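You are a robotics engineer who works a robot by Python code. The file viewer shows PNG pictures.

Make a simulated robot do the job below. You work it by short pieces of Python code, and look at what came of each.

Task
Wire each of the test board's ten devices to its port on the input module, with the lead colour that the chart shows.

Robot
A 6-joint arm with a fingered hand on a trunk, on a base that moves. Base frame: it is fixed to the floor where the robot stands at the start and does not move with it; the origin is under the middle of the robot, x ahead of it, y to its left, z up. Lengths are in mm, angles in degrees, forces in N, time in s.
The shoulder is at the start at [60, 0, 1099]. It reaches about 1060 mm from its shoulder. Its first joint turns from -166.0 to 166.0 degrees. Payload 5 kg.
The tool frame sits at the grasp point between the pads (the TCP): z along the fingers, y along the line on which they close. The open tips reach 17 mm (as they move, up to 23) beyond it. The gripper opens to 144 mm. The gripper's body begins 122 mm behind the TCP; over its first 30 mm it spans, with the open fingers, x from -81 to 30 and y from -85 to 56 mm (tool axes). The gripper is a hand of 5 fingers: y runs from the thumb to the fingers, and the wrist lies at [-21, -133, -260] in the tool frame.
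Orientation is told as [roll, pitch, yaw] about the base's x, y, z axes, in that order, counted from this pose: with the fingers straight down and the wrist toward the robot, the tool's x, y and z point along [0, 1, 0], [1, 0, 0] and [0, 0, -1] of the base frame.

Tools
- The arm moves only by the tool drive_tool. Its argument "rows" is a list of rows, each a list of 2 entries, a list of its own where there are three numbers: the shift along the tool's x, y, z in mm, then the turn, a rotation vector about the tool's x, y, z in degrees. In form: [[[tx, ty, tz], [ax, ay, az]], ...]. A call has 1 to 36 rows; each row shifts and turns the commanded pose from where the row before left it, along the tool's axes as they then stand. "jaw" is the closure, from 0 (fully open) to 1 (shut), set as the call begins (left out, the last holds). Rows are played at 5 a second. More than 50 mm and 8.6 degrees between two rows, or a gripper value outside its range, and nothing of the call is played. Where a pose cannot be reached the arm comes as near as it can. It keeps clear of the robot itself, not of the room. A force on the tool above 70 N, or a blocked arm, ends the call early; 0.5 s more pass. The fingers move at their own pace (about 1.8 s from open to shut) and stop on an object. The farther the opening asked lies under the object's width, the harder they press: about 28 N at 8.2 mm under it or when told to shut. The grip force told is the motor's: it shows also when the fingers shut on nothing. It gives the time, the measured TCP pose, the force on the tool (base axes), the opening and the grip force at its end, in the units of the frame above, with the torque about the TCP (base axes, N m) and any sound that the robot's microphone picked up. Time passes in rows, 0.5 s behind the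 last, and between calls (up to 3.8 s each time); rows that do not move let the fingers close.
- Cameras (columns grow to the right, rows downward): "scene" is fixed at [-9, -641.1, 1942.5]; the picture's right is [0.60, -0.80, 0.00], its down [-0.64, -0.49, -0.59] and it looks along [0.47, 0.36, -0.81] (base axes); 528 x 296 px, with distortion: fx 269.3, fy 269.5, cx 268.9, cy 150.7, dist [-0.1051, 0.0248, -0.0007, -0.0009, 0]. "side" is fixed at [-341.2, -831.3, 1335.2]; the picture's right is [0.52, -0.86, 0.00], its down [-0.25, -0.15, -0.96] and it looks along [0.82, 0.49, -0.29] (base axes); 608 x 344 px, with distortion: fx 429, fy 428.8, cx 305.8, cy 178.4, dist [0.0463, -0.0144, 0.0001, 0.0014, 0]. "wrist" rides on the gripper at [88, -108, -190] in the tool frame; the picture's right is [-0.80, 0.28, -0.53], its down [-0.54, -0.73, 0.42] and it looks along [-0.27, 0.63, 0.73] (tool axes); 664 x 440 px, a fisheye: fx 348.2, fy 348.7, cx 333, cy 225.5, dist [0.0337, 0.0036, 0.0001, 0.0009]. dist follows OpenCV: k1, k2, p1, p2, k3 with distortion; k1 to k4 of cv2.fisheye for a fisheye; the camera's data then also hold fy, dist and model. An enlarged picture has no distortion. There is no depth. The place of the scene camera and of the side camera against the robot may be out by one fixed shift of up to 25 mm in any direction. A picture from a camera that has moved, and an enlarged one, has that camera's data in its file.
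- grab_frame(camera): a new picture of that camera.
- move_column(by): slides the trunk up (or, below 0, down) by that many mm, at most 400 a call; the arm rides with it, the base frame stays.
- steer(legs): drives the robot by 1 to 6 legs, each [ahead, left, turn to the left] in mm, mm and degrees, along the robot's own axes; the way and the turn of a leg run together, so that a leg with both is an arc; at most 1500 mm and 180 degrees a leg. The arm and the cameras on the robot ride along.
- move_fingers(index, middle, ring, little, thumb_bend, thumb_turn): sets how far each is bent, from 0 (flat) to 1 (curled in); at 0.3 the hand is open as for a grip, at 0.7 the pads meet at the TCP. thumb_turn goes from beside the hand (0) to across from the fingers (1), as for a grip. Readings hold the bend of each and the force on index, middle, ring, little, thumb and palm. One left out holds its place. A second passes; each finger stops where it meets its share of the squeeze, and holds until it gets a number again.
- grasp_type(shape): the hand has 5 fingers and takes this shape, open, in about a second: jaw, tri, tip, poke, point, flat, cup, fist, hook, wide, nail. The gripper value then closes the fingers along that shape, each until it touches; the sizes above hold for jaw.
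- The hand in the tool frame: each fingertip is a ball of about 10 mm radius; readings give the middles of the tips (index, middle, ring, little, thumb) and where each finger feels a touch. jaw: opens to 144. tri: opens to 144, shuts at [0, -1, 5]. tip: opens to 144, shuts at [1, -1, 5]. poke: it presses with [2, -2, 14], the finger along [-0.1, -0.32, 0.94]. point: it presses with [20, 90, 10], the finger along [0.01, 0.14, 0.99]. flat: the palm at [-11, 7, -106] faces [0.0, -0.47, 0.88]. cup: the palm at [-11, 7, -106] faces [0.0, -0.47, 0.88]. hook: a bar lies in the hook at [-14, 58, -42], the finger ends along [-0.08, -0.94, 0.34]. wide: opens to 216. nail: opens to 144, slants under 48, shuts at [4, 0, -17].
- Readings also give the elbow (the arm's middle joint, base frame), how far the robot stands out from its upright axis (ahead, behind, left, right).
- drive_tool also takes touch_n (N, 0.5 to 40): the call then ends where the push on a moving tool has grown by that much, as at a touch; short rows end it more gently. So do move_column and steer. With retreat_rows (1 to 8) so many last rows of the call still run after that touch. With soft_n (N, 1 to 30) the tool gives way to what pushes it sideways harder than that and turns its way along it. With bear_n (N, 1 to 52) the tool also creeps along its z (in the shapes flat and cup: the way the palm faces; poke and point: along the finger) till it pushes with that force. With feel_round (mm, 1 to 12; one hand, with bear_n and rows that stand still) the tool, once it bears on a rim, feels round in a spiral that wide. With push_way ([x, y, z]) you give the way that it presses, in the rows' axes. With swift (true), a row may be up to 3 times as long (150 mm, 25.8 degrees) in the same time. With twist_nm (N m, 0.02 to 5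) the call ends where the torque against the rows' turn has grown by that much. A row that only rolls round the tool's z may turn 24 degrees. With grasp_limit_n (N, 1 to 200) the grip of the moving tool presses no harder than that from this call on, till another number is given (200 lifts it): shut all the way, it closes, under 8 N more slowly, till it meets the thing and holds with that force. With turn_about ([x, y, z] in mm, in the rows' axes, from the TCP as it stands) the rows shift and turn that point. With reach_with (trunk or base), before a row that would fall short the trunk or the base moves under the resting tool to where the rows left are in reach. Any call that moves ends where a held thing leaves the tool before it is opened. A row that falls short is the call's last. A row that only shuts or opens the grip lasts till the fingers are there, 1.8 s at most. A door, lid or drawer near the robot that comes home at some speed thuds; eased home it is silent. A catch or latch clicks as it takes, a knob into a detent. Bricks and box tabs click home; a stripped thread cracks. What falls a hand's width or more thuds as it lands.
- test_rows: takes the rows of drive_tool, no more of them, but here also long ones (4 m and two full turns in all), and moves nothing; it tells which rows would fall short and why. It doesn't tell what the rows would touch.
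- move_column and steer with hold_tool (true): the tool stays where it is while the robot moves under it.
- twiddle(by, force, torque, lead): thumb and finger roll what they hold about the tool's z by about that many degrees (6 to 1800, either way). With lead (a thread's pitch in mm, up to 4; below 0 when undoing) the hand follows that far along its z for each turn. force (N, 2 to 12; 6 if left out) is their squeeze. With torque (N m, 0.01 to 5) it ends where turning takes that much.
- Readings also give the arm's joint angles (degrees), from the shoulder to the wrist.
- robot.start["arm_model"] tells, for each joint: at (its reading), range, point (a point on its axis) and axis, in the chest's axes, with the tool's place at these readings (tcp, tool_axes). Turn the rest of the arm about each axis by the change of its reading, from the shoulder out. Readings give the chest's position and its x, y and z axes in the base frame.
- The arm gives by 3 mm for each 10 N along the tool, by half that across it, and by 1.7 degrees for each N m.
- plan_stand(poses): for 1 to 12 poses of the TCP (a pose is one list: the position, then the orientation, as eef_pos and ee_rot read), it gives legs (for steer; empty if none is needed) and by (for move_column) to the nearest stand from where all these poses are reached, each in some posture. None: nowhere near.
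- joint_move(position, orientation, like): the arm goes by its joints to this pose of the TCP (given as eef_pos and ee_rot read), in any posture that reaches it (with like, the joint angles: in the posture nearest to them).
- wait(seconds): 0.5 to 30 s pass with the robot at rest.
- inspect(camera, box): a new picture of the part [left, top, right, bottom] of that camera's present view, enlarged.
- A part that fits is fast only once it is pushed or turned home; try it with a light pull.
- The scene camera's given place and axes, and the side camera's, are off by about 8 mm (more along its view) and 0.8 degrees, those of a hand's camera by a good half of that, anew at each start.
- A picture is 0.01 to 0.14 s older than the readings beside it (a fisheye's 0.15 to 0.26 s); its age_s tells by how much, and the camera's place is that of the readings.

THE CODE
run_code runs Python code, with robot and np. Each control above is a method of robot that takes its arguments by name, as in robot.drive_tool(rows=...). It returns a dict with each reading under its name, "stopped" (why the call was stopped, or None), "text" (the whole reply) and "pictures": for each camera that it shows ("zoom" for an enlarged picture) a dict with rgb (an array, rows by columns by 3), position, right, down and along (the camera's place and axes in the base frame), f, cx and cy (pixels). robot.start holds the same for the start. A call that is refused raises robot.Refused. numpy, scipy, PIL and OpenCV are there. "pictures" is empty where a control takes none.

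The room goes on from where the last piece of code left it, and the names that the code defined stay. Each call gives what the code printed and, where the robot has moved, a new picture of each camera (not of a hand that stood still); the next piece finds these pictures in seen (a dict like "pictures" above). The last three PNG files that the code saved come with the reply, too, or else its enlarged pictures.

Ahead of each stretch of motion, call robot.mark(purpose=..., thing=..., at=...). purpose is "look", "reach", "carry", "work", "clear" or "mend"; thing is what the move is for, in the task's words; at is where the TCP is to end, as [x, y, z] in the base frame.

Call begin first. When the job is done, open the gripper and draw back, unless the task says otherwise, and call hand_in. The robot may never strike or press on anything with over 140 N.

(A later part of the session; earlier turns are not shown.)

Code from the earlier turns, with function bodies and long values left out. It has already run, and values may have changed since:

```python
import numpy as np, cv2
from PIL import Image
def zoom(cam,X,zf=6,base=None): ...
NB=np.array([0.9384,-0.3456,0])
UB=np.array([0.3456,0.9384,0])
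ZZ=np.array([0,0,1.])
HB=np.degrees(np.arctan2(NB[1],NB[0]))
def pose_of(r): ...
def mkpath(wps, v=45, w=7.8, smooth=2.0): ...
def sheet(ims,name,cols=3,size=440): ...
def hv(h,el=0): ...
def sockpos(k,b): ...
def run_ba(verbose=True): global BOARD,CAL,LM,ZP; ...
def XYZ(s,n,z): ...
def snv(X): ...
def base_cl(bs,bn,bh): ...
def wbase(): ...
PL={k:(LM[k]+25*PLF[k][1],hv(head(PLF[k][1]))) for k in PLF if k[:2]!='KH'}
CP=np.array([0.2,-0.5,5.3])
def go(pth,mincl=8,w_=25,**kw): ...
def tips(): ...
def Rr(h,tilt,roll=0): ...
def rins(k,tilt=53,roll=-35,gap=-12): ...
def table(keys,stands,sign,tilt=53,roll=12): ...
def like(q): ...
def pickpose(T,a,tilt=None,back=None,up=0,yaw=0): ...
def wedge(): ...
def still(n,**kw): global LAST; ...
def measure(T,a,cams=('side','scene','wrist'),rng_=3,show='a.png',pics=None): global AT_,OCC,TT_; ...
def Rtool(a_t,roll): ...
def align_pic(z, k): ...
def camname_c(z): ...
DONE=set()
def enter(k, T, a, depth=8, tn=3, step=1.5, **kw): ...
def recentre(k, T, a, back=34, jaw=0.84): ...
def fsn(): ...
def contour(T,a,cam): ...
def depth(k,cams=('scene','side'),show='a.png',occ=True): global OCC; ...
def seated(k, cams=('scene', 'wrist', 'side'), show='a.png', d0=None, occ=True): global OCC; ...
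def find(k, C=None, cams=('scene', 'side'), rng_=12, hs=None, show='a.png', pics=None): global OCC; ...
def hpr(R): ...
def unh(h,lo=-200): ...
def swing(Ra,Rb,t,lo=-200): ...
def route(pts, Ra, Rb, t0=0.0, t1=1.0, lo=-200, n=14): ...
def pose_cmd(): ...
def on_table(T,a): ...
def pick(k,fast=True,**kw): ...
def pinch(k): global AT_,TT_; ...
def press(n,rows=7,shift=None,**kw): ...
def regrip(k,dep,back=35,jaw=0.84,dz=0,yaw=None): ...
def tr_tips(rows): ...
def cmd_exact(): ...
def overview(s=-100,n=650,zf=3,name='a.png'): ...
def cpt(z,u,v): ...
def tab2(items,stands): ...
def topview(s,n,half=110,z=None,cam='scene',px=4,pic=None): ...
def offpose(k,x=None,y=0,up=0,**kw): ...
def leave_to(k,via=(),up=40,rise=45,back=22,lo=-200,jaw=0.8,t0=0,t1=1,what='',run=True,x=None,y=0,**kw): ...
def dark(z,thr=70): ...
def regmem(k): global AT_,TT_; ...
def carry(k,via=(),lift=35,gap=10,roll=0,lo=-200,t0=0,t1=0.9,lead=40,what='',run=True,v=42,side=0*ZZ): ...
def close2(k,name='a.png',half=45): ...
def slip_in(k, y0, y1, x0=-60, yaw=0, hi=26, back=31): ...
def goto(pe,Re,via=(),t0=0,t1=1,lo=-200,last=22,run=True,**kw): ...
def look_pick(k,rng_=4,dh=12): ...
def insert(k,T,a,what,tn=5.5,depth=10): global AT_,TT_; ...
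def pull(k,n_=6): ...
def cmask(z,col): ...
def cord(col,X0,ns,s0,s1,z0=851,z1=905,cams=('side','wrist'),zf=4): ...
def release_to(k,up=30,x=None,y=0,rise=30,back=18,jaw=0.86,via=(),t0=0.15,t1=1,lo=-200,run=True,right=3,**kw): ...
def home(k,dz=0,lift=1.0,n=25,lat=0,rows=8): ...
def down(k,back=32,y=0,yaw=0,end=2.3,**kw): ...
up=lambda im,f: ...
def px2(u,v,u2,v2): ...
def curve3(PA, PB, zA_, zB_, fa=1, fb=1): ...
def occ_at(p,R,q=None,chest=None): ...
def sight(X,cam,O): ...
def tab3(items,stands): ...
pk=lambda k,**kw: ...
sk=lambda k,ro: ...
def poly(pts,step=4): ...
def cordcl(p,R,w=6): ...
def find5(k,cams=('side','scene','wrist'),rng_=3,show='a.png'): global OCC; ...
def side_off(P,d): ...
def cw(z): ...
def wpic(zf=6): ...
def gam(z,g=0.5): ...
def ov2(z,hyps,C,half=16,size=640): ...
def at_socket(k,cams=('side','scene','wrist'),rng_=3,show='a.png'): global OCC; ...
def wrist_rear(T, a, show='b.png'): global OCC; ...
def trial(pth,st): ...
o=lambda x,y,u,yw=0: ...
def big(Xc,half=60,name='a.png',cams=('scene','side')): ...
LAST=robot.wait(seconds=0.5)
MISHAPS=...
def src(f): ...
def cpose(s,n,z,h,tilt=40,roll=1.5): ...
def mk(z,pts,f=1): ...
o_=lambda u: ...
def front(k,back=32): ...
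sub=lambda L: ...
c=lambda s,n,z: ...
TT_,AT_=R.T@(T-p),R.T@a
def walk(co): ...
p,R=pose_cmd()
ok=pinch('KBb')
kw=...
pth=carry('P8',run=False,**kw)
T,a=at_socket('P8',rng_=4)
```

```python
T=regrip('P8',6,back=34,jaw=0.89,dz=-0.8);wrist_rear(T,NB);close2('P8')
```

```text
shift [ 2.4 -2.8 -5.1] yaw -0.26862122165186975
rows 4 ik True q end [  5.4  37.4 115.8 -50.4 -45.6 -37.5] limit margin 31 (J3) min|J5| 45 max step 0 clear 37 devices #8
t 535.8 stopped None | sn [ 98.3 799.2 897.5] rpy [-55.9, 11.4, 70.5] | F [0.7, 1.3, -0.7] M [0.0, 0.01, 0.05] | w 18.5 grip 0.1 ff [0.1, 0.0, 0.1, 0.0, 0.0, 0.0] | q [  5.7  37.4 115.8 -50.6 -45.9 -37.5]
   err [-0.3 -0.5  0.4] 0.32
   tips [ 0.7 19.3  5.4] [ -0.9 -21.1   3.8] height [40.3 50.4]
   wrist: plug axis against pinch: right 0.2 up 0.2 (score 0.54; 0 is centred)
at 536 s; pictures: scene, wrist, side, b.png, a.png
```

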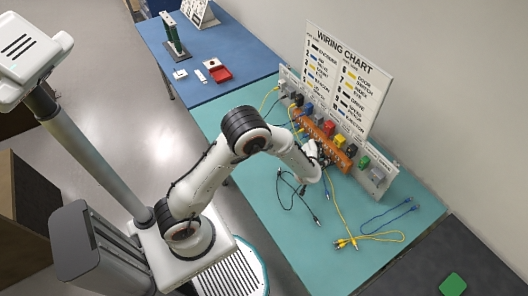

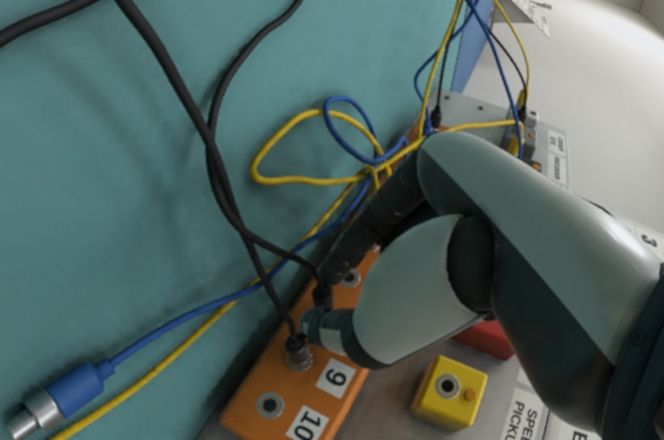

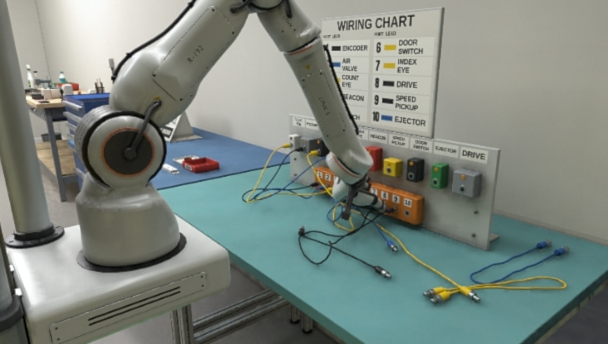

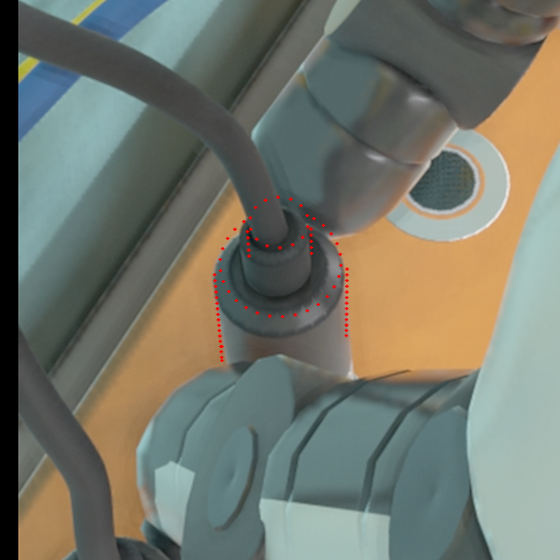

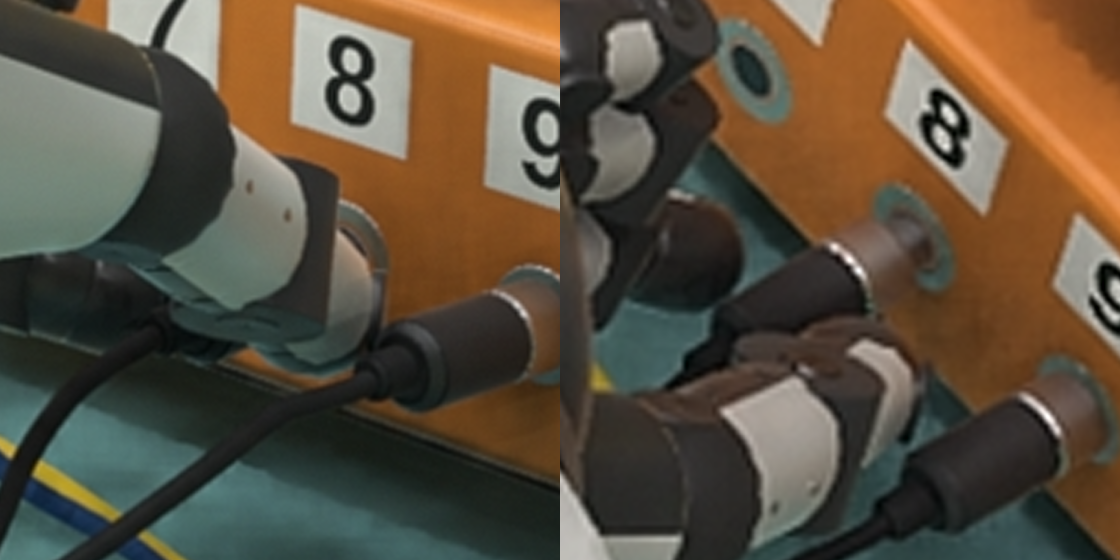

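```python
ok=home('P8',dz=0,lift=1.5,lat=1.0);print(ok,DONE)
```

```text
t 536.9 stopped None | sn [ 98.6 799.7 897.8] rpy [-55.9, 11.6, 70.4] | F [0.9, -1.6, 1.9] M [-0.02, 0.03, 0.01] | w 11.2 grip 28.4 ff [24.3, 0.0, 0.0, 0.0, 24.9, 0.1] | q [  5.7  37.4 115.8 -50.6 -45.9 -37.4]
   touch [[2.4, 7.2, 5.7], None, None, None, [0.8, -7.9, 5.2]]
   touch-tip [ 0.9 -5.9  1.2] [1.  7.7 0.7] tips apart 28.8
   F [1.2 1.4 1.9]
t 538.6 stopped None | sn [ 97.5 802.5 897.3] rpy [-55.3, 11.5, 70.5] | F [-23.2, 8.3, 2.6] M [0.0, 0.04, -0.06] | w 11.2 grip 28.3 ff [28.5, 0.0, 0.1, 0.0, 31.7, 0.1] | q [  5.6  37.9 114.5 -52.5 -45.1 -35.6]
   touch [[1.2, 7.2, 5.3], None, None, None, [2.2, -7.4, 5.1]]
   touch-tip [-0.3 -5.9  0.8] [1.3 7.9 0.9] tips apart 28.4
   F [  0.  -24.6   2.6] advance [-1.   2.8 -0.5] heard None
False {'D4', 'D2', 'P6', 'P2', 'P5', 'P9', 'P3', 'P1', 'P4', 'D1', 'D3'}
at 539 s; pictures: scene, wrist, side, a.png
```

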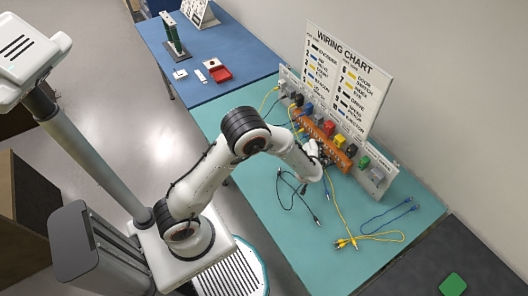

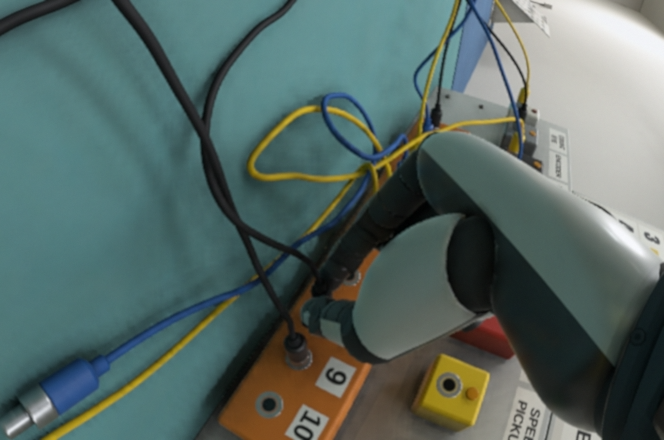

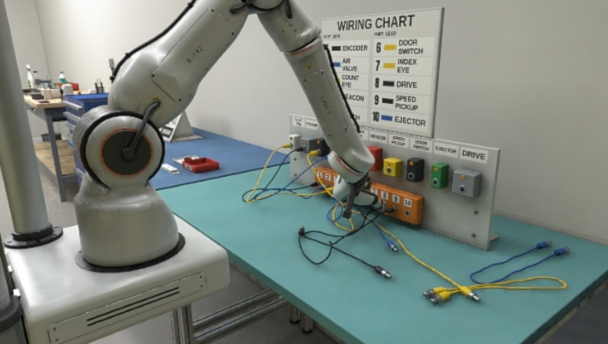

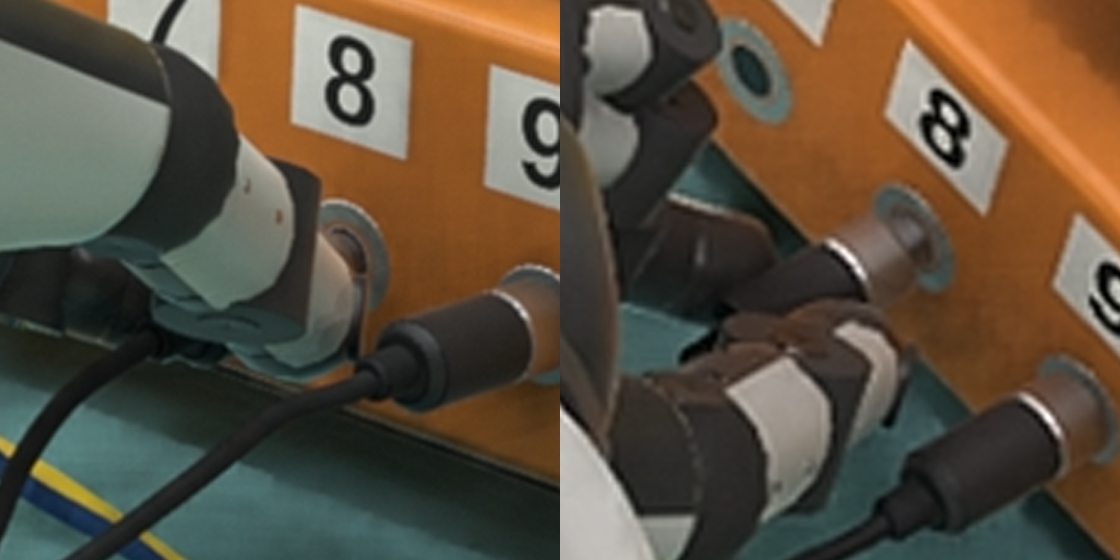

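```python
ok=press(26,rows=6,shift=-0.7*UB+1.4*ZZ)
if ok: pull('P8')
close2('P8');print(ok,DONE)
```

```text
t 540.0 stopped None | sn [ 97.9 807.4 899.2] rpy [-55.3, 11.4, 70.8] | F [-22.5, 7.6, 2.3] M [0.03, 0.13, -0.03] | w 11.3 grip 27.9 ff [29.4, 0.0, 0.1, 0.0, 31.3, 0.1] | q [  5.6  38.2 113.5 -53.7 -44.7 -34.5]
    heard snap
   touch [[2.3, 7.1, 5.6], None, None, None, [1.9, -7.8, 5.4]]
   touch-tip [ 0.8 -6.   1.1] [1.  7.5 1.2] tips apart 28.4
   F [  0.5 -23.7   2.3] advance [0.4 4.9 1.9] heard snap
t 541.3 stopped None | sn [ 99.7 803.9 898.9] rpy [-55.8, 11.6, 70.6] | F [4.1, 1.0, -0.8] M [0.05, 0.04, 0.05] | w 10.2 grip 27.7 ff [26.9, 0.1, 0.1, 0.1, 23.2, 0.0] | q [  5.7  37.6 114.7 -52.1 -45.3 -36.2]
   touch [[1.7, 7.4, 5.6], None, None, None, [2.9, -8.1, 5.2]]
   pull [-2.3  3.5 -0.8] moved [ 1.8 -3.5 -0.3] HOLDS
True {'P8', 'D4', 'D2', 'P6', 'P2', 'P5', 'P9', 'P3', 'P1', 'P4', 'D1', 'D3'}
at 541 s; pictures: scene, wrist, side, a.png
```

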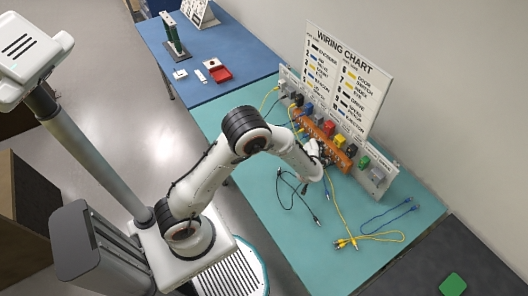

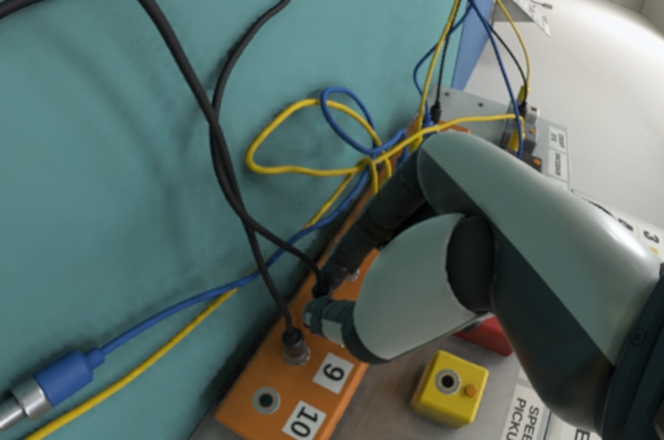

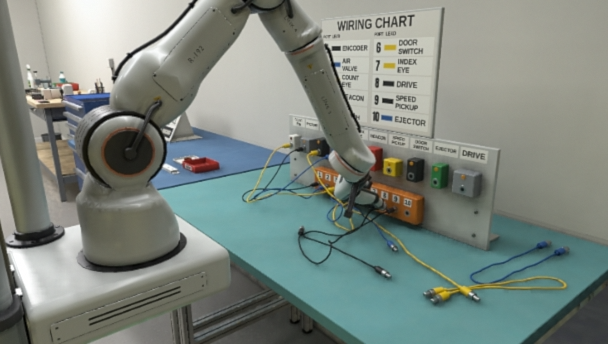

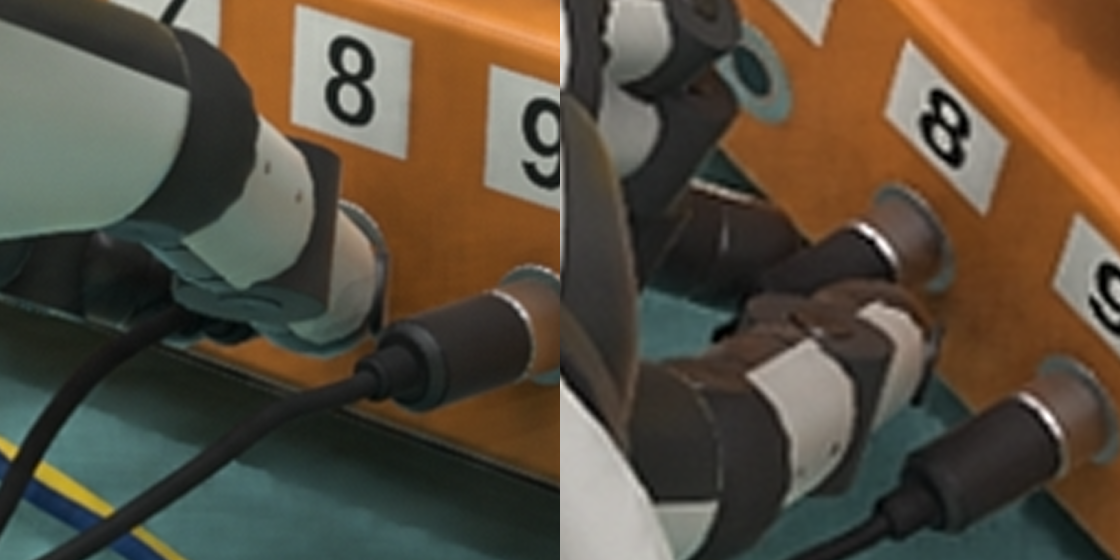

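```python
ims=find('YXb',C=XYZ(472,654,ZP),hs=range(-116,-92,4),rng_=5,show=None)
ims+=find('YRa',C=XYZ(427,607,ZP),hs=range(148,172,4),rng_=5,show=None)
ims+=find('YRb',C=XYZ(444,600,ZP),hs=range(164,188,4),rng_=5,show=None)
sheet(ims,'b.png',6,300)
kf=front('YXb')
def tabh(items,st):
    for it in items: tab3([it],[st])
for st in ((151,72,1176),(160,150,1176),(280,110,1176),(300,180,1176)):
    print(st,base_cl(st[0],st[1],0))
    tab3([pk('YXb',yaw=0),pk('YXb',yaw=10),pk(kf,tilt=45),('YRa-25',)+pk('YRa',yaw=-25)[1:],('YRa-15t40',)+pk('YRa',yaw=-15,tilt=42)[1:],('YRb+25',)+pk('YRb',yaw=25)[1:],('YRb+20t42',)+pk('YRb',yaw=20,tilt=42)[1:],sk('P7',0),sk('D5',0)],[st])
```

```text
YXb tip [496.3 648.6 857.4] heading -103.6 score 0.54
  YRa tip [418.6 583.5 857.4] heading 161.1 score 0.55
  YRb tip [442.2 574.9 857.4] heading 174.5 score 0.59
(151, 72, 1176) (np.float64(454.83008470852303), np.float64(401.0))
(151, 72, 1176) YXb[116|76 -61 -67] c24 v230/289 YXb[122|58 -60 -60] c24 v215/278 YXbf NONE YRa-25 NONE YRa-15t40[39|-155 -141 -33] c-14 v111/265 YRb+25[77|150 -98 -74] c20 v210/271 YRb+20t42[84|149 -86 -71] c38 v203/274 P7[113|-47 -55 -26] c31 v45/66 D5[115|-49 -42 -19] c32 v38/95
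(160, 150, 1176) (np.float64(428.65901318716146), np.float64(323.0))
(160, 150, 1176) YXb[129|71 -67 -56] c24 v229/288 YXb[135|55 -68 -51] c24 v213/277 YXbf[38|-90 -167 33]! c36 v-30/176 YRa-25[46|-137 -156 -21]! c24 v84/258 YRa-15t40[70|-169 -118 -41]! c-14 v131/273 YRb+25[95|145 -91 -68] c20 v213/275 YRb+20t42[102|143 -79 -65] c38 v208/278 P7[127|-40 -60 -34] c31 v29/67 D5[129|-39 -44 -27] c32 v35/96
(280, 110, 1176) (np.float64(554.7699926181947), np.float64(363.0))
(280, 110, 1176) YXb[123|93 -69 -62] c24 v196/286 YXb[130|78 -68 -56] c24 v188/276 YXbf[58|-109 -136 12] c36 v-51/191 YRa-25[48|-122 -162 -6]! c24 v24/216 YRa-15t40[68|-157 -124 -30]! c-14 v63/235 YRb+25[88|160 -101 -64]! c20 v144/244 YRb+20t42[96|157 -89 -60]! c38 v137/244 P7[118|-27 -51 -37] c31 v27/65 D5[115|-28 -34 -34] c32 v36/93
(300, 180, 1176) (np.float64(549.4204051034269), np.float64(293.0))
(300, 180, 1176) YXb[134|95 -72 -52] c24 v181/240 YXb[141|81 -74 -46]! c24 v176/240 YXbf[79|-121 -120 -2] c36 v-39/213 YRa-25[74|-144 -133 -27] c24 v35/185 YRa-15t40[88|-164 -111 -34]! c-14 v62/185 YRb+25[103|159 -96 -59]! c20 v127/195 YRb+20t42[110|155 -84 -55] c38 v121/195 P7[129|-16 -56 -42] c31 v7/65 D5[125|-14 -36 -43] c32 v33/65
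at 541 s; pictures: b.png
```

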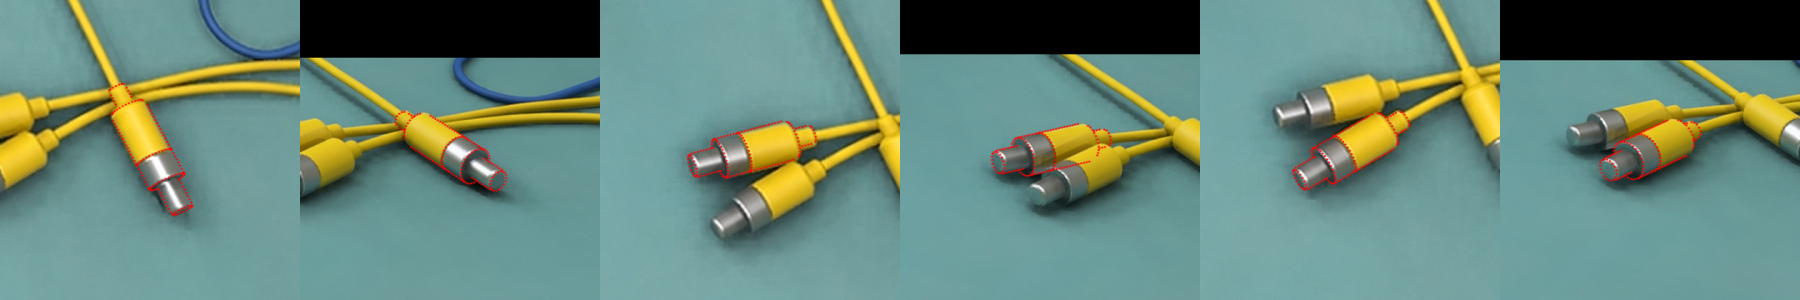

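```python
pth=release_to('YXb',up=26,x=-30,y=0,yaw=0,rise=40,right=-2,via=[XYZ(200,725,965)],run=False)
robot.mark(purpose='mend',thing='yellow lead (door switch, port 6) plug: lift it off the other yellow lead',at=pickpose(*PL['YXb'],back=29)[0].round().tolist())
go(pth,w_=14,jaw=0.87)
look_pick('YXb')
zA,zB=overview(120,690,3.2,'b.png')
```

```text
rows 22 ik True q end [ 10.9  40.7 117.9  77.  -60.2 -70.5] limit margin 10 (J3) min|J5| 42 max step 12 clear 38 devices #8
rows 22 ik True q end [ 10.9  40.7 117.9  77.  -60.2 -70.5] limit margin 10 (J3) min|J5| 42 max step 12 clear 38 devices #8
t 546.1 stopped None | sn [461.2 656.9 889.5] rpy [-54.8, -1.4, -33.6] | F [0.3, 1.0, 0.8] M [0.03, -0.03, 0.04] | w 18.1 grip 0.0 ff [0.0, 0.1, 0.1, 0.0, 0.1, 0.1] | q [ 10.6  40.3 117.9  77.9 -59.9 -71.2]
   err [-1.9 -0.2  1.1] 0.3
  YXb tip [496.4 648.6 857.4] heading -102.4 score 0.50
   pinch centre: 32.0 behind the tip, -0.1 right of the axis, yaw -1.5
at 546 s; pictures: scene, wrist, side, a.png, b.png
```

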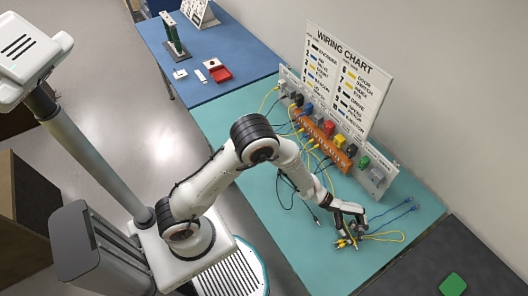

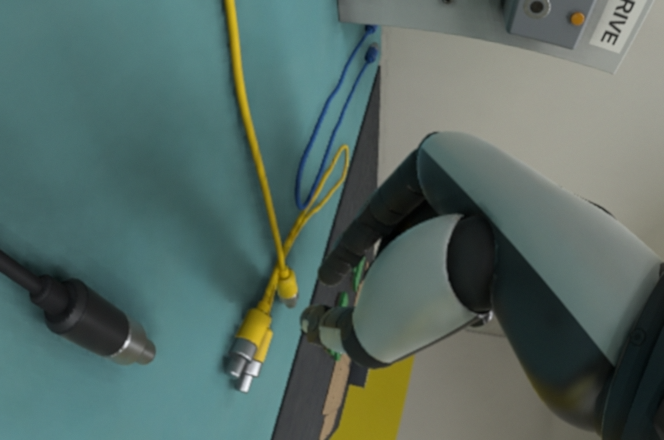

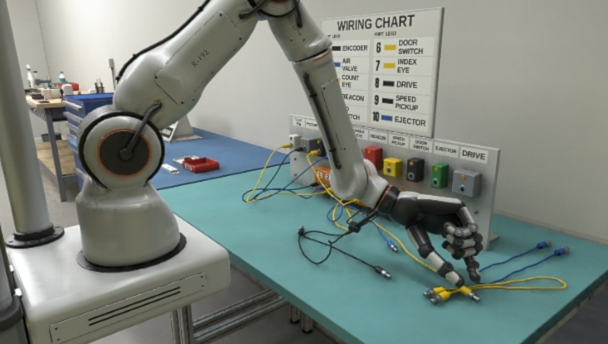

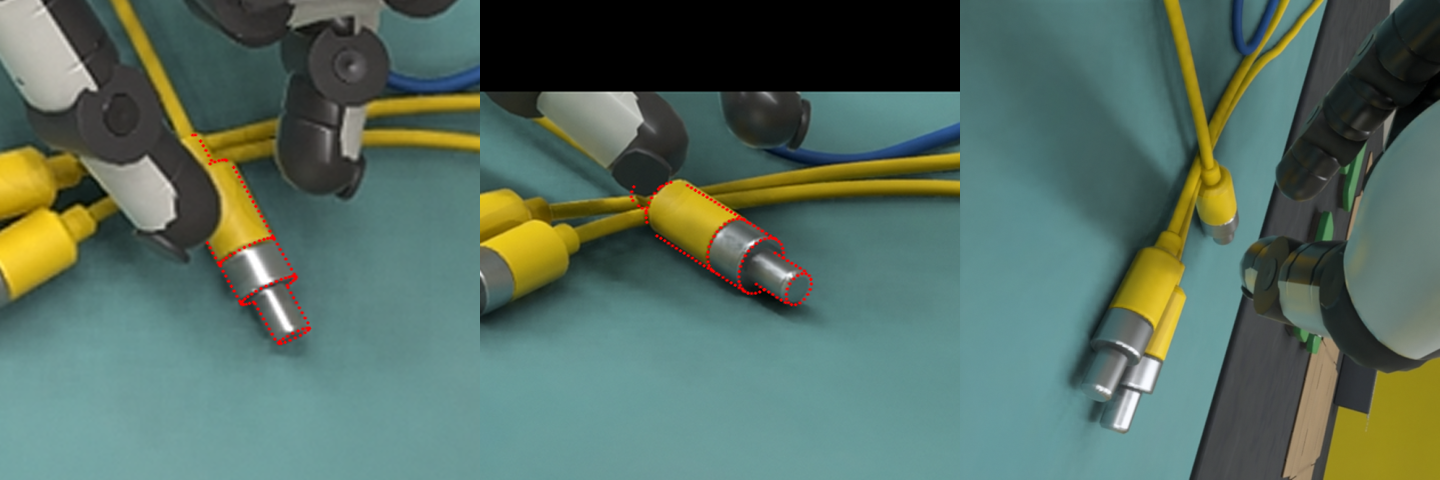

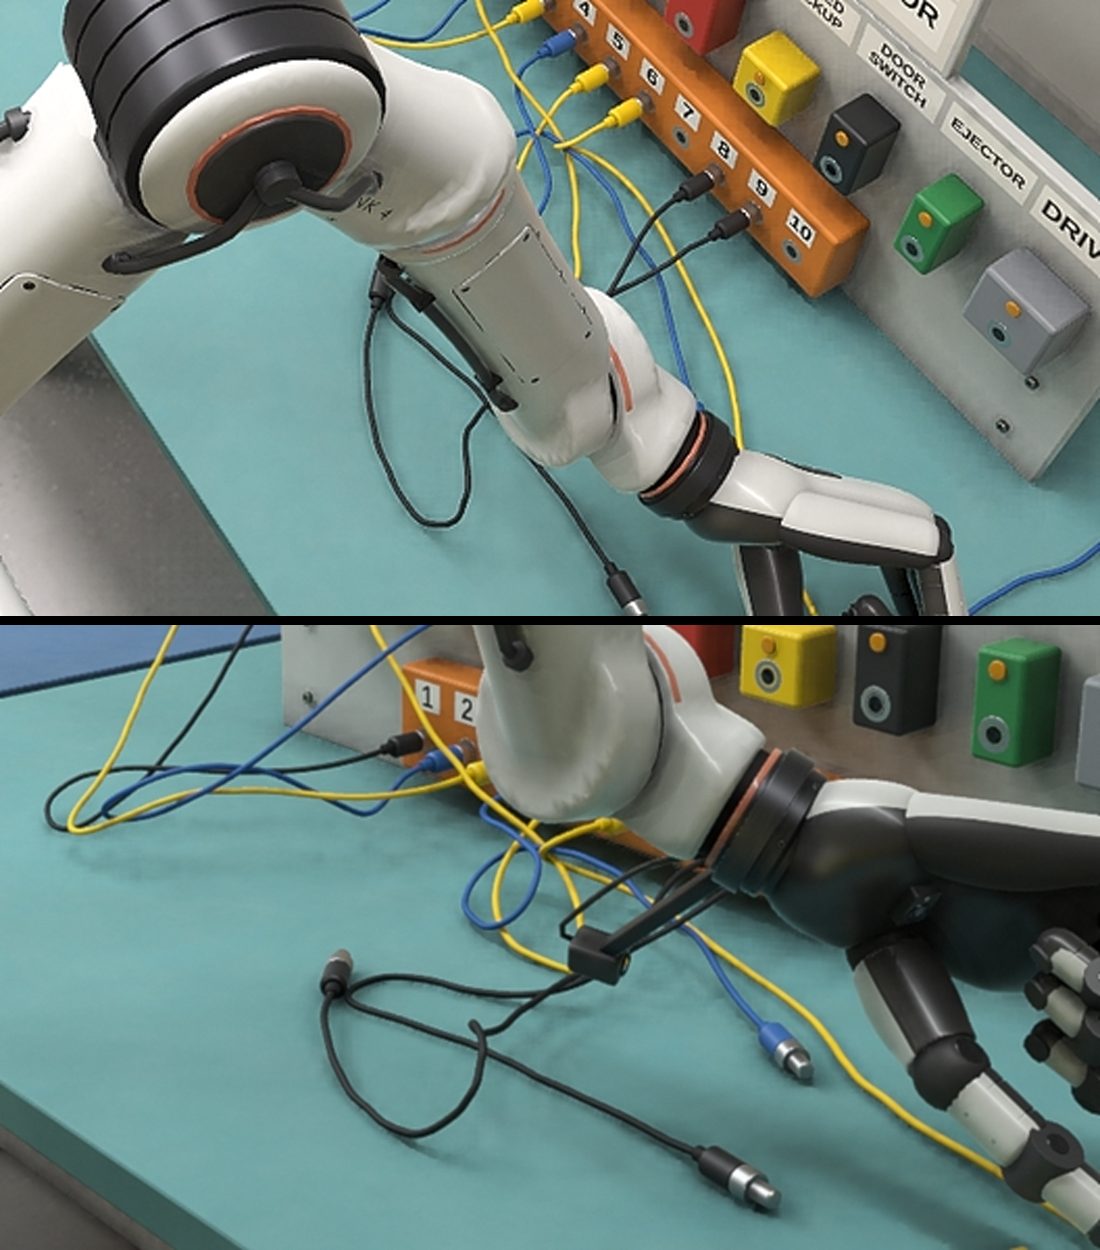

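```python
down('YXb',27.5)
ok=pinch('YXb');print(ok)
if ok:
    p,R=pose_cmd()
    pth=mkpath([(p,R),(p+[0,0,8],R,7),(p+[0,0,26],R,14),cpose(436,690,890,-114,53)+(18,),cpose(402,686,876,-120,52)+(16,),cpose(400,684,862,-120,52)+(7,)],45,8,2)
    robot.mark(purpose='mend',thing='yellow lead (door switch, port 6) plug: set it down clear of the other yellow lead',at=pth[-1][0].round().tolist())
    go(pth,w_=12,grasp_limit_n=14);tips();print(fsn())
im,_=topview(380,680,170,px=3);Image.fromarray(im).save('a.png')
z=zoom('side',XYZ(380,660,860),4);Image.fromarray(mk(z,[],1.8)).save('b.png')
```

```text
rows 6 ik True q end [ 11.3  43.8 117.8  73.7 -61.4 -66.5] limit margin 29 (J3) min|J5| 60 max step 2 clear 27 table #25
t 547.8 stopped None | sn [466.6 656.  864.8] rpy [-55.1, -1.5, -32.2] | F [0.7, 0.1, 0.1] M [0.02, 0.03, 0.0] | w 18.2 grip 0.2 ff [0.0, 0.0, 0.0, 0.0, 0.6, 0.0] | q [ 11.5  44.  117.3  73.8 -61.3 -66.9]
   err [1.1 0.2 0.1] 0.12
   touch [None, None, None, None, [4.0, -24.5, 18.0]]
   tips [ 1.2 19.6  6. ] [  0.4 -21.4   4.5] height [11.  11.5]
t 550.0 stopped None | sn [465.4 655.8 865.6] rpy [-55.5, -1.8, -32.3] | F [-0.2, 1.4, 8.5] M [-0.06, 0.0, 0.01] | w 9.0 grip 5.4 ff [9.5, 0.0, 0.0, 0.1, 5.9, 0.0] | q [ 11.4  44.4 117.2  73.9 -62.  -66.4]
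   touch [[3.4, 11.4, 11.0], None, None, None, [0.9, -10.0, 8.0]]
   tips [ 0.9 13.7  6.3] [ -1.5 -16.9   4.1] height [11.9 14.1]
   touch-tip [ 2.5 -2.3  4.7] [2.4 6.9 3.9] tips apart 30.8
True
rows 12 ik True q end [  0.9  49.5 101.  111.  -68.3 -78.8] limit margin 29 (J3) min|J5| 61 max step 8 clear 21 table #25
t 552.8 stopped None | sn [396.6 686.3 865.5] rpy [-51.9, -1.2, -49.7] | F [-0.5, 0.2, 0.2] M [0.02, -0.01, 0.02] | w 10.4 grip 14.5 ff [13.3, 0.1, 0.0, 0.1, 12.6, 0.1] | q [  1.1  49.3 101.  111.  -67.9 -79.4]
   err [-0.1 -0.1  0.1] 0.32
   touch [[2.5, 6.7, 6.9], None, None, None, [3.3, -8.5, 6.4]]
   tips [ 2.4 14.4  5.9] [  0.  -16.    3.7] height [10.4 13. ]
[-0.  -0.5  0.2]
at 553 s; pictures: scene, wrist, side, a.png, b.png
```

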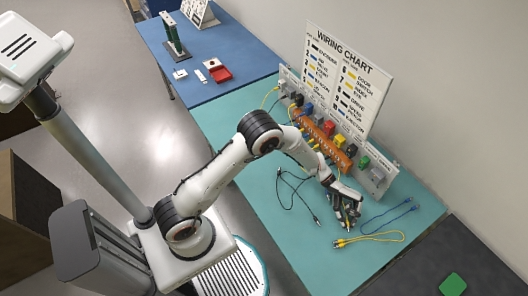

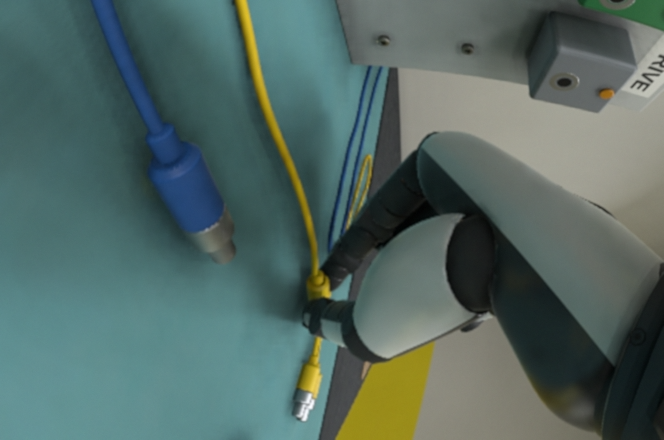

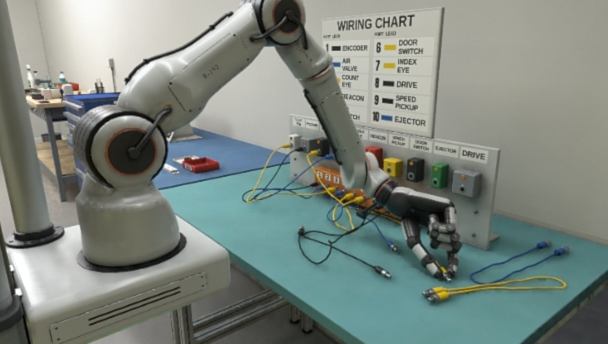

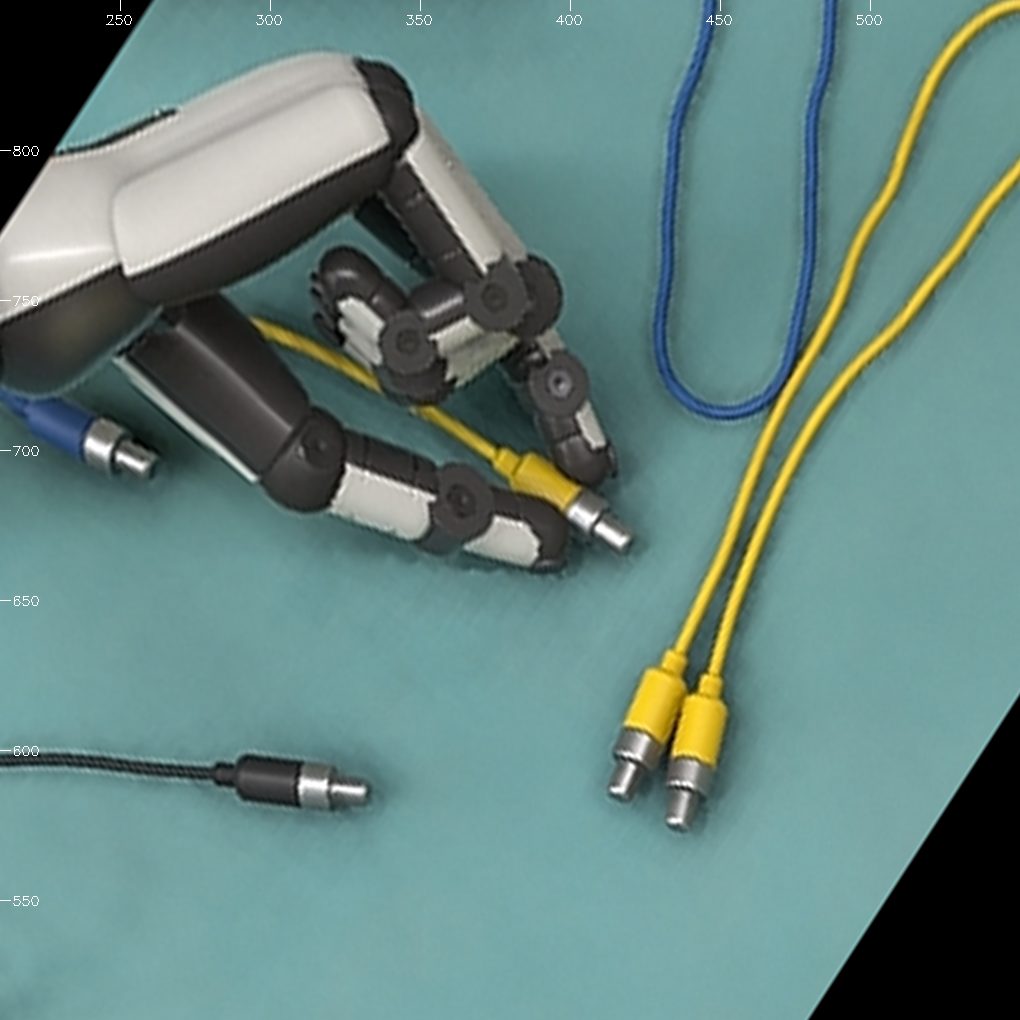

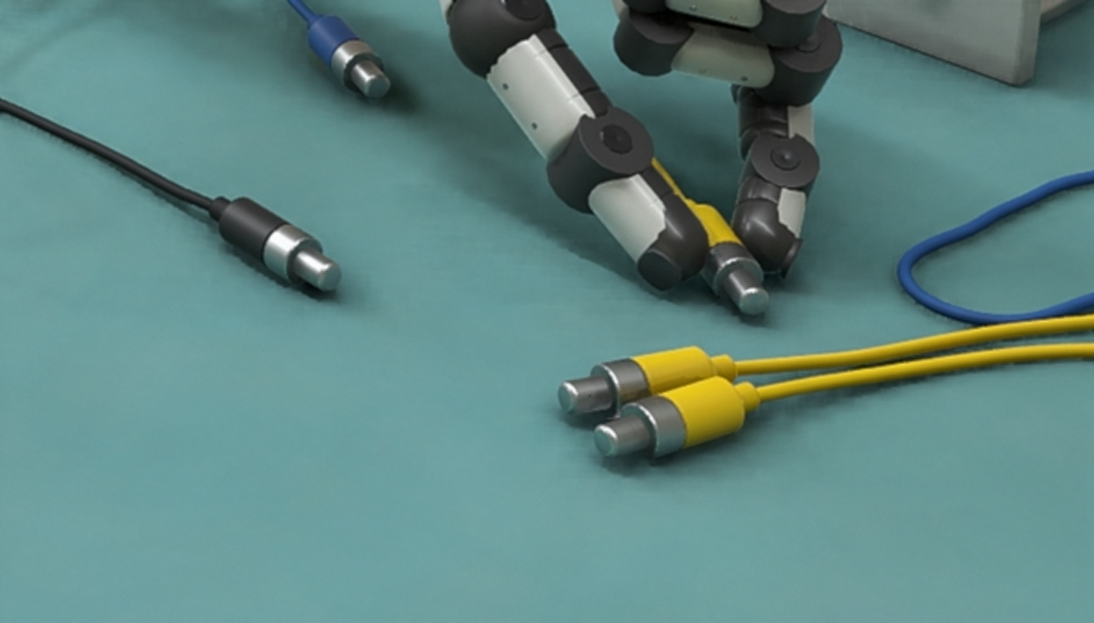

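```python
PL['YXb']=(XYZ(422,667,ZP),hv(HB-122))
ims=find('YRa',C=XYZ(426,607,ZP),hs=range(148,172,4),rng_=5,show=None)
ims+=find('YRb',C=XYZ(441,598,ZP),hs=range(160,180,4),rng_=5,show=None)
sheet(ims,'b.png',4,380)
def thumb_at(s,n,z,h,tilt,half=22):
    r=np.cross(hv(HB+h),ZZ);R=Rr(HB+h,tilt,1.5);return XYZ(s,n,z)-half*r-R@CP,R
X=XYZ(440,600,857)
tab3([('land',thumb_at(424,575,863,-150,45),X),('swept',thumb_at(462,585,863,-150,45),X),('pick',cpose(458,604,859.3,-150,52),X),('pick55',cpose(458,604,859.3,-155,55),X)]+[('P7t%d'%t,rins('P7',t,0),sockpos('P7',BOARD)) for t in (42,46,50)],[(151,72,1176)])
```

```text
YRa tip [416.4 583.8 857.4] heading 158.6 score 0.52
  YRb tip [435.6 574.1 857.4] heading 165.7 score 0.59
(151, 72, 1176) land[99|133 -75 -73] c40 v213/266 swept[96|130 -74 -76] c40 v186/245 pick[90|136 -84 -76] c30 v214/253 pick55[82|143 -91 -76] c25 v208/251 P7t42[106|-71 -46 0] c10 v0/101 P7t46[108|-63 -48 -9] c17 v16/90 P7t50[110|-56 -51 -17] c23 v33/80
at 553 s; pictures: b.png
```

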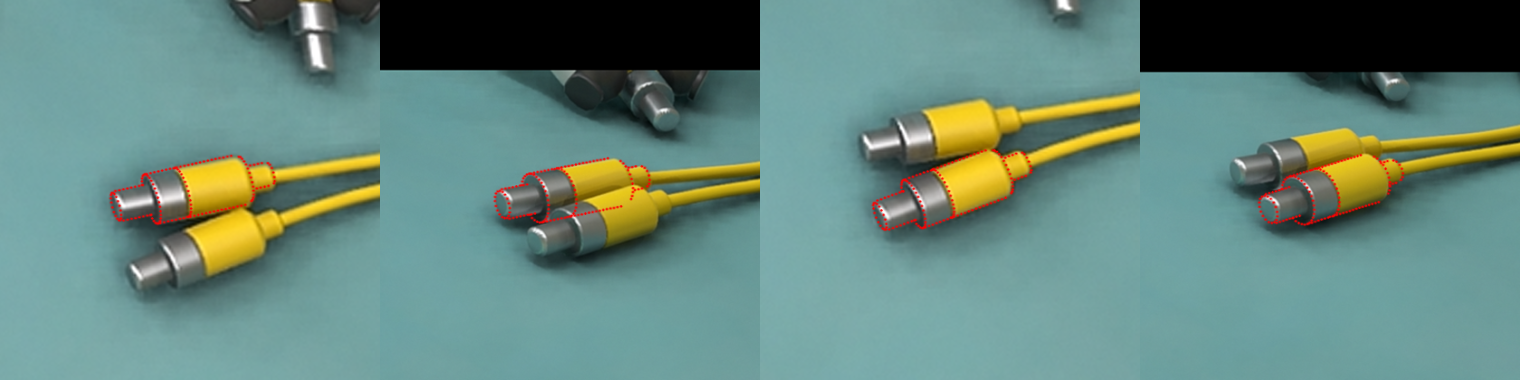

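```python
p,R=pose_cmd();th=lambda s,n,z:thumb_at(s,n,z,-150,45)
pe,Re=th(422.5,572,885)
wps=[(p,R),(p+[0,0,-1],R,0.7),(p+[0,0,4],R,4),(p+[0,0,32],R,15)]+route([p+[0,0,32],pe+[0,0,10]],R,Re,0.0,0.95)[1:]+[(pe,Re,10)]
robot.mark(purpose='reach',thing='yellow lead (index eye, port 7) plug',at=cpose(455,600,859,-155,52)[0].round().tolist())
go(mkpath(wps,45,8,2),w_=14,jaw=0.84)
p,R=pose_of(LAST);f=np.array(LAST['fingertips'])[[0,4]]@R.T+p;print(snv(f))
find('YRb',hs=range(160,180,4),rng_=3,show=None);find('YRa',hs=range(150,170,4),rng_=3,show=None)
X=XYZ(430,590,862);sheet([zoom('wrist',X,4,wbase())['rgb'],big(X,55,'b.png')[0]['rgb']],'a.png',2,700)
```

```text
rows 12 ik True q end [  8.9  44.2 101.8 134.3 -76.5 -74.2] limit margin 30 (J4) min|J5| 68 max step 5 clear 33 table #12
t 556.5 stopped None | sn [440.  586.3 889.1] rpy [-44.9, -1.6, -79.9] | F [-0.6, 1.4, 0.1] M [0.0, 0.0, 0.01] | w 22.3 grip 0.2 ff [0.0, 0.1, 0.0, 0.0, 0.0, 0.0] | q [  9.   44.3 101.5 134.4 -76.6 -74.2]
   err [-0.1 -0.1  0.2] 0.19
[[460.7 594.4 884.2]
 [421.  572.6 885.2]]
  YRb tip [435.6 573.7 857.4] heading 165.8 score 0.52
  YRa tip [416.5 583.2 857.4] heading 158.9 score 0.53
at 557 s; pictures: scene, wrist, side, b.png, a.png
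```

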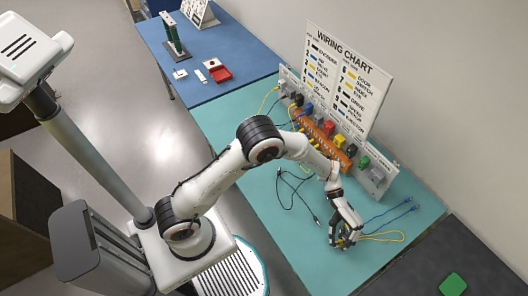

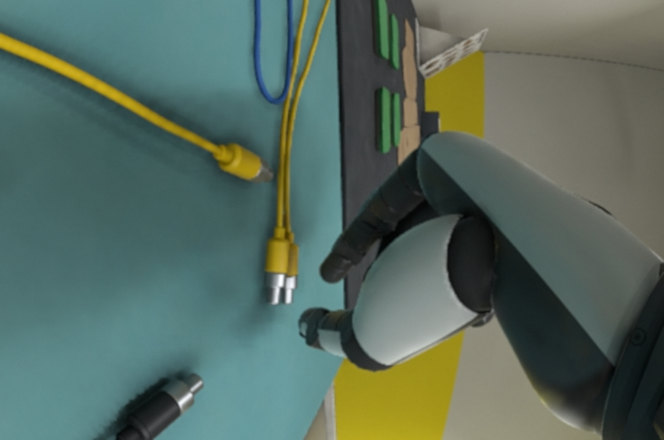

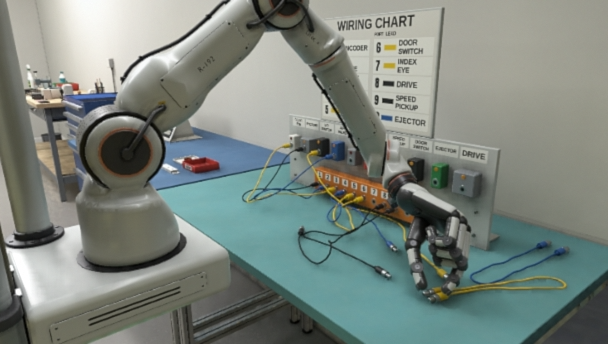

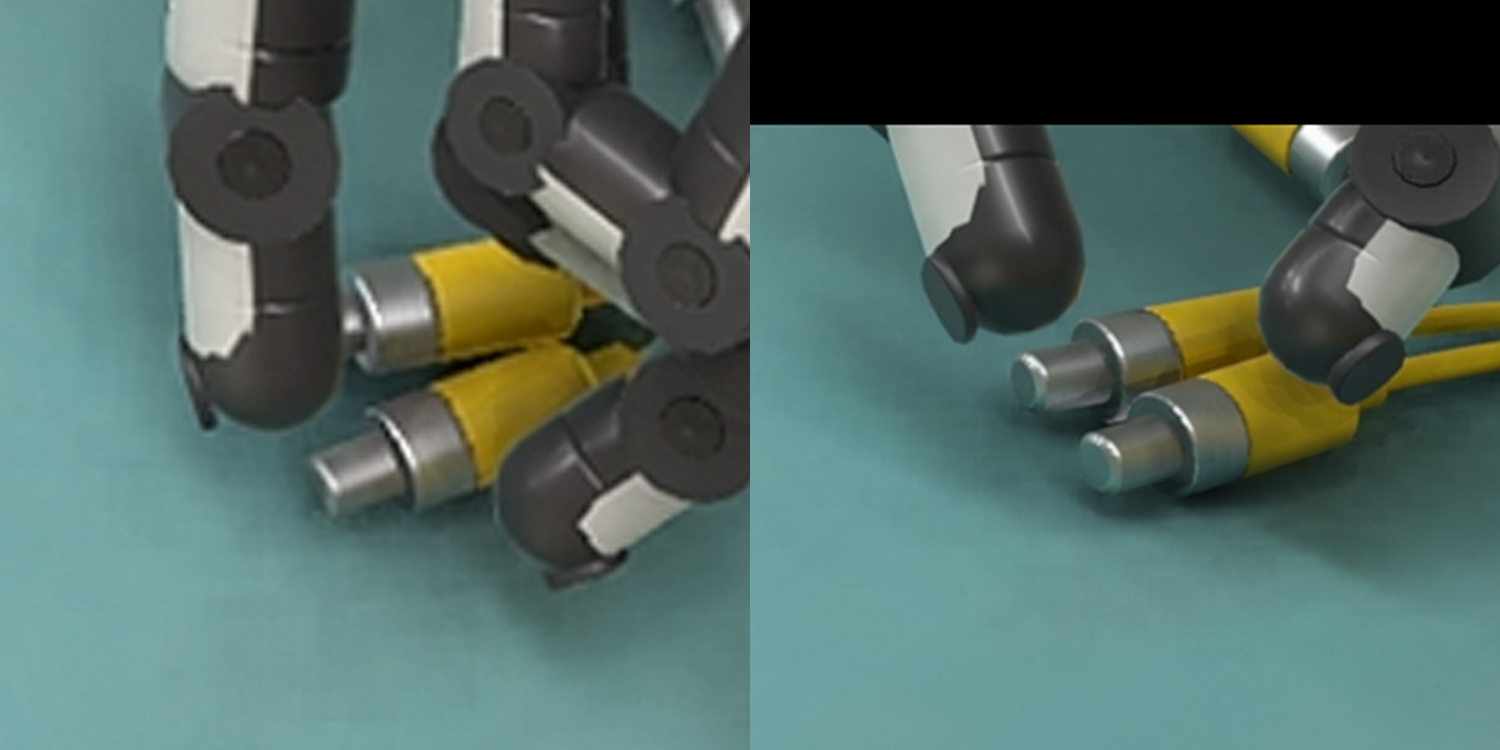

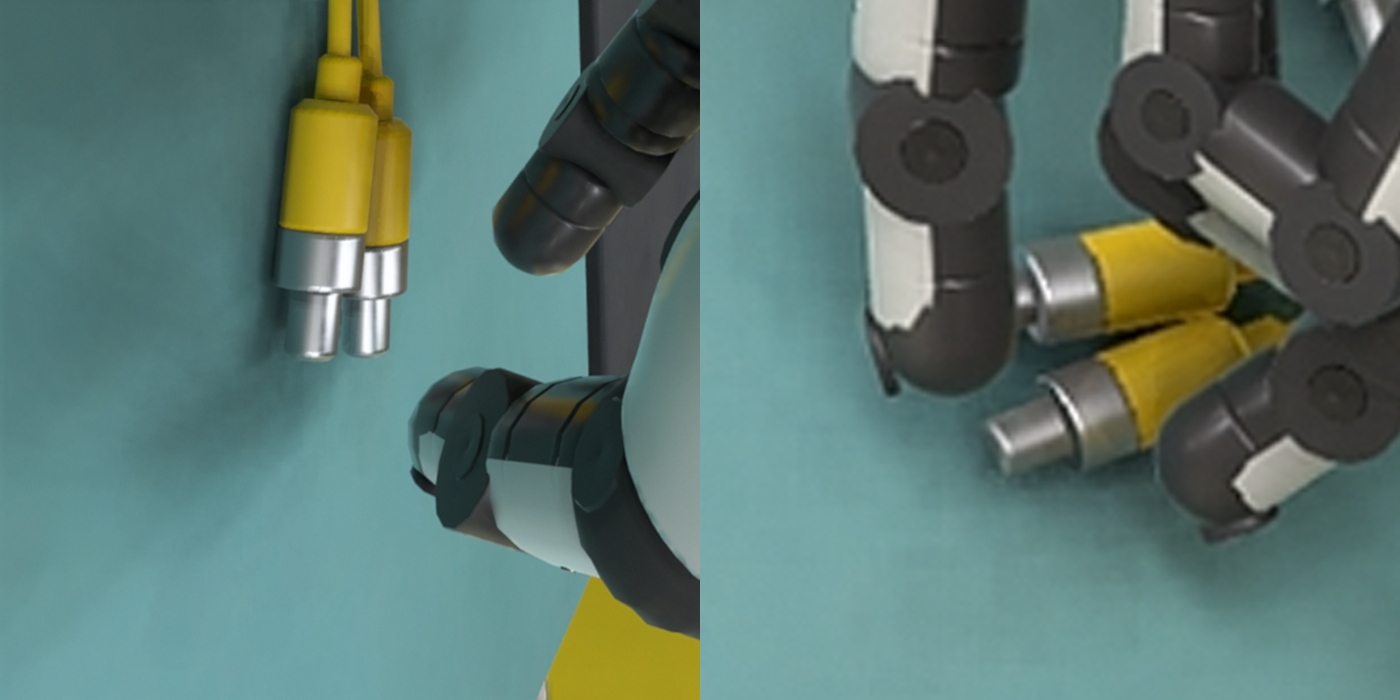

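```python
p,R=pose_cmd()
go(mkpath([(p,R),th(424.5,572.5,864.5)+(7,),th(436,580,863.2)+(6,),th(458,584,863.2)+(7,)],45,8,1),touch_n=5);tips()
p,R=pose_of(LAST);f=np.array(LAST['fingertips'])[[0,4]]@R.T+p;print(snv(f))
ims=find('YRb',C=XYZ(462,602,ZP),hs=range(165,230,6),rng_=14,show=None);ims+=find('YRa',hs=range(146,176,4),rng_=6,show=None);sheet(ims,'a.png',4,380)
X=XYZ(450,600,860);big(X,55,'b.png')
```

```text
rows 10 ik True q end [ 12.3  48.8  97.  131.2 -74.4 -75.9] limit margin 30 (J4) min|J5| 74 max step 1 clear 40 table #12
t 559.3 stopped None | sn [477.2 598.8 865.9] rpy [-45.0, -1.5, -79.7] | F [-0.2, 0.4, 0.4] M [0.01, 0.02, 0.0] | w 22.3 grip 0.2 ff [0.0, 0.1, 0.0, 0.0, 0.2, 0.1] | q [ 12.4  48.8  96.8 131.3 -74.5 -76. ]
   err [ 1.6  0.5 -1.2] 0.07
   tips [ 1.6 21.9  6.2] [  0.6 -23.3   4. ] height [11.1 12.2]
[[497.9 607.  861. ]
 [458.3 585.1 862. ]]
  YRb tip [469.2 585.  857.4] heading -173.4 score 0.64
  YRa tip [416.1 583.8 857.4] heading 156.8 score 0.41
at 559 s; pictures: scene, wrist, side, a.png, b.png
```

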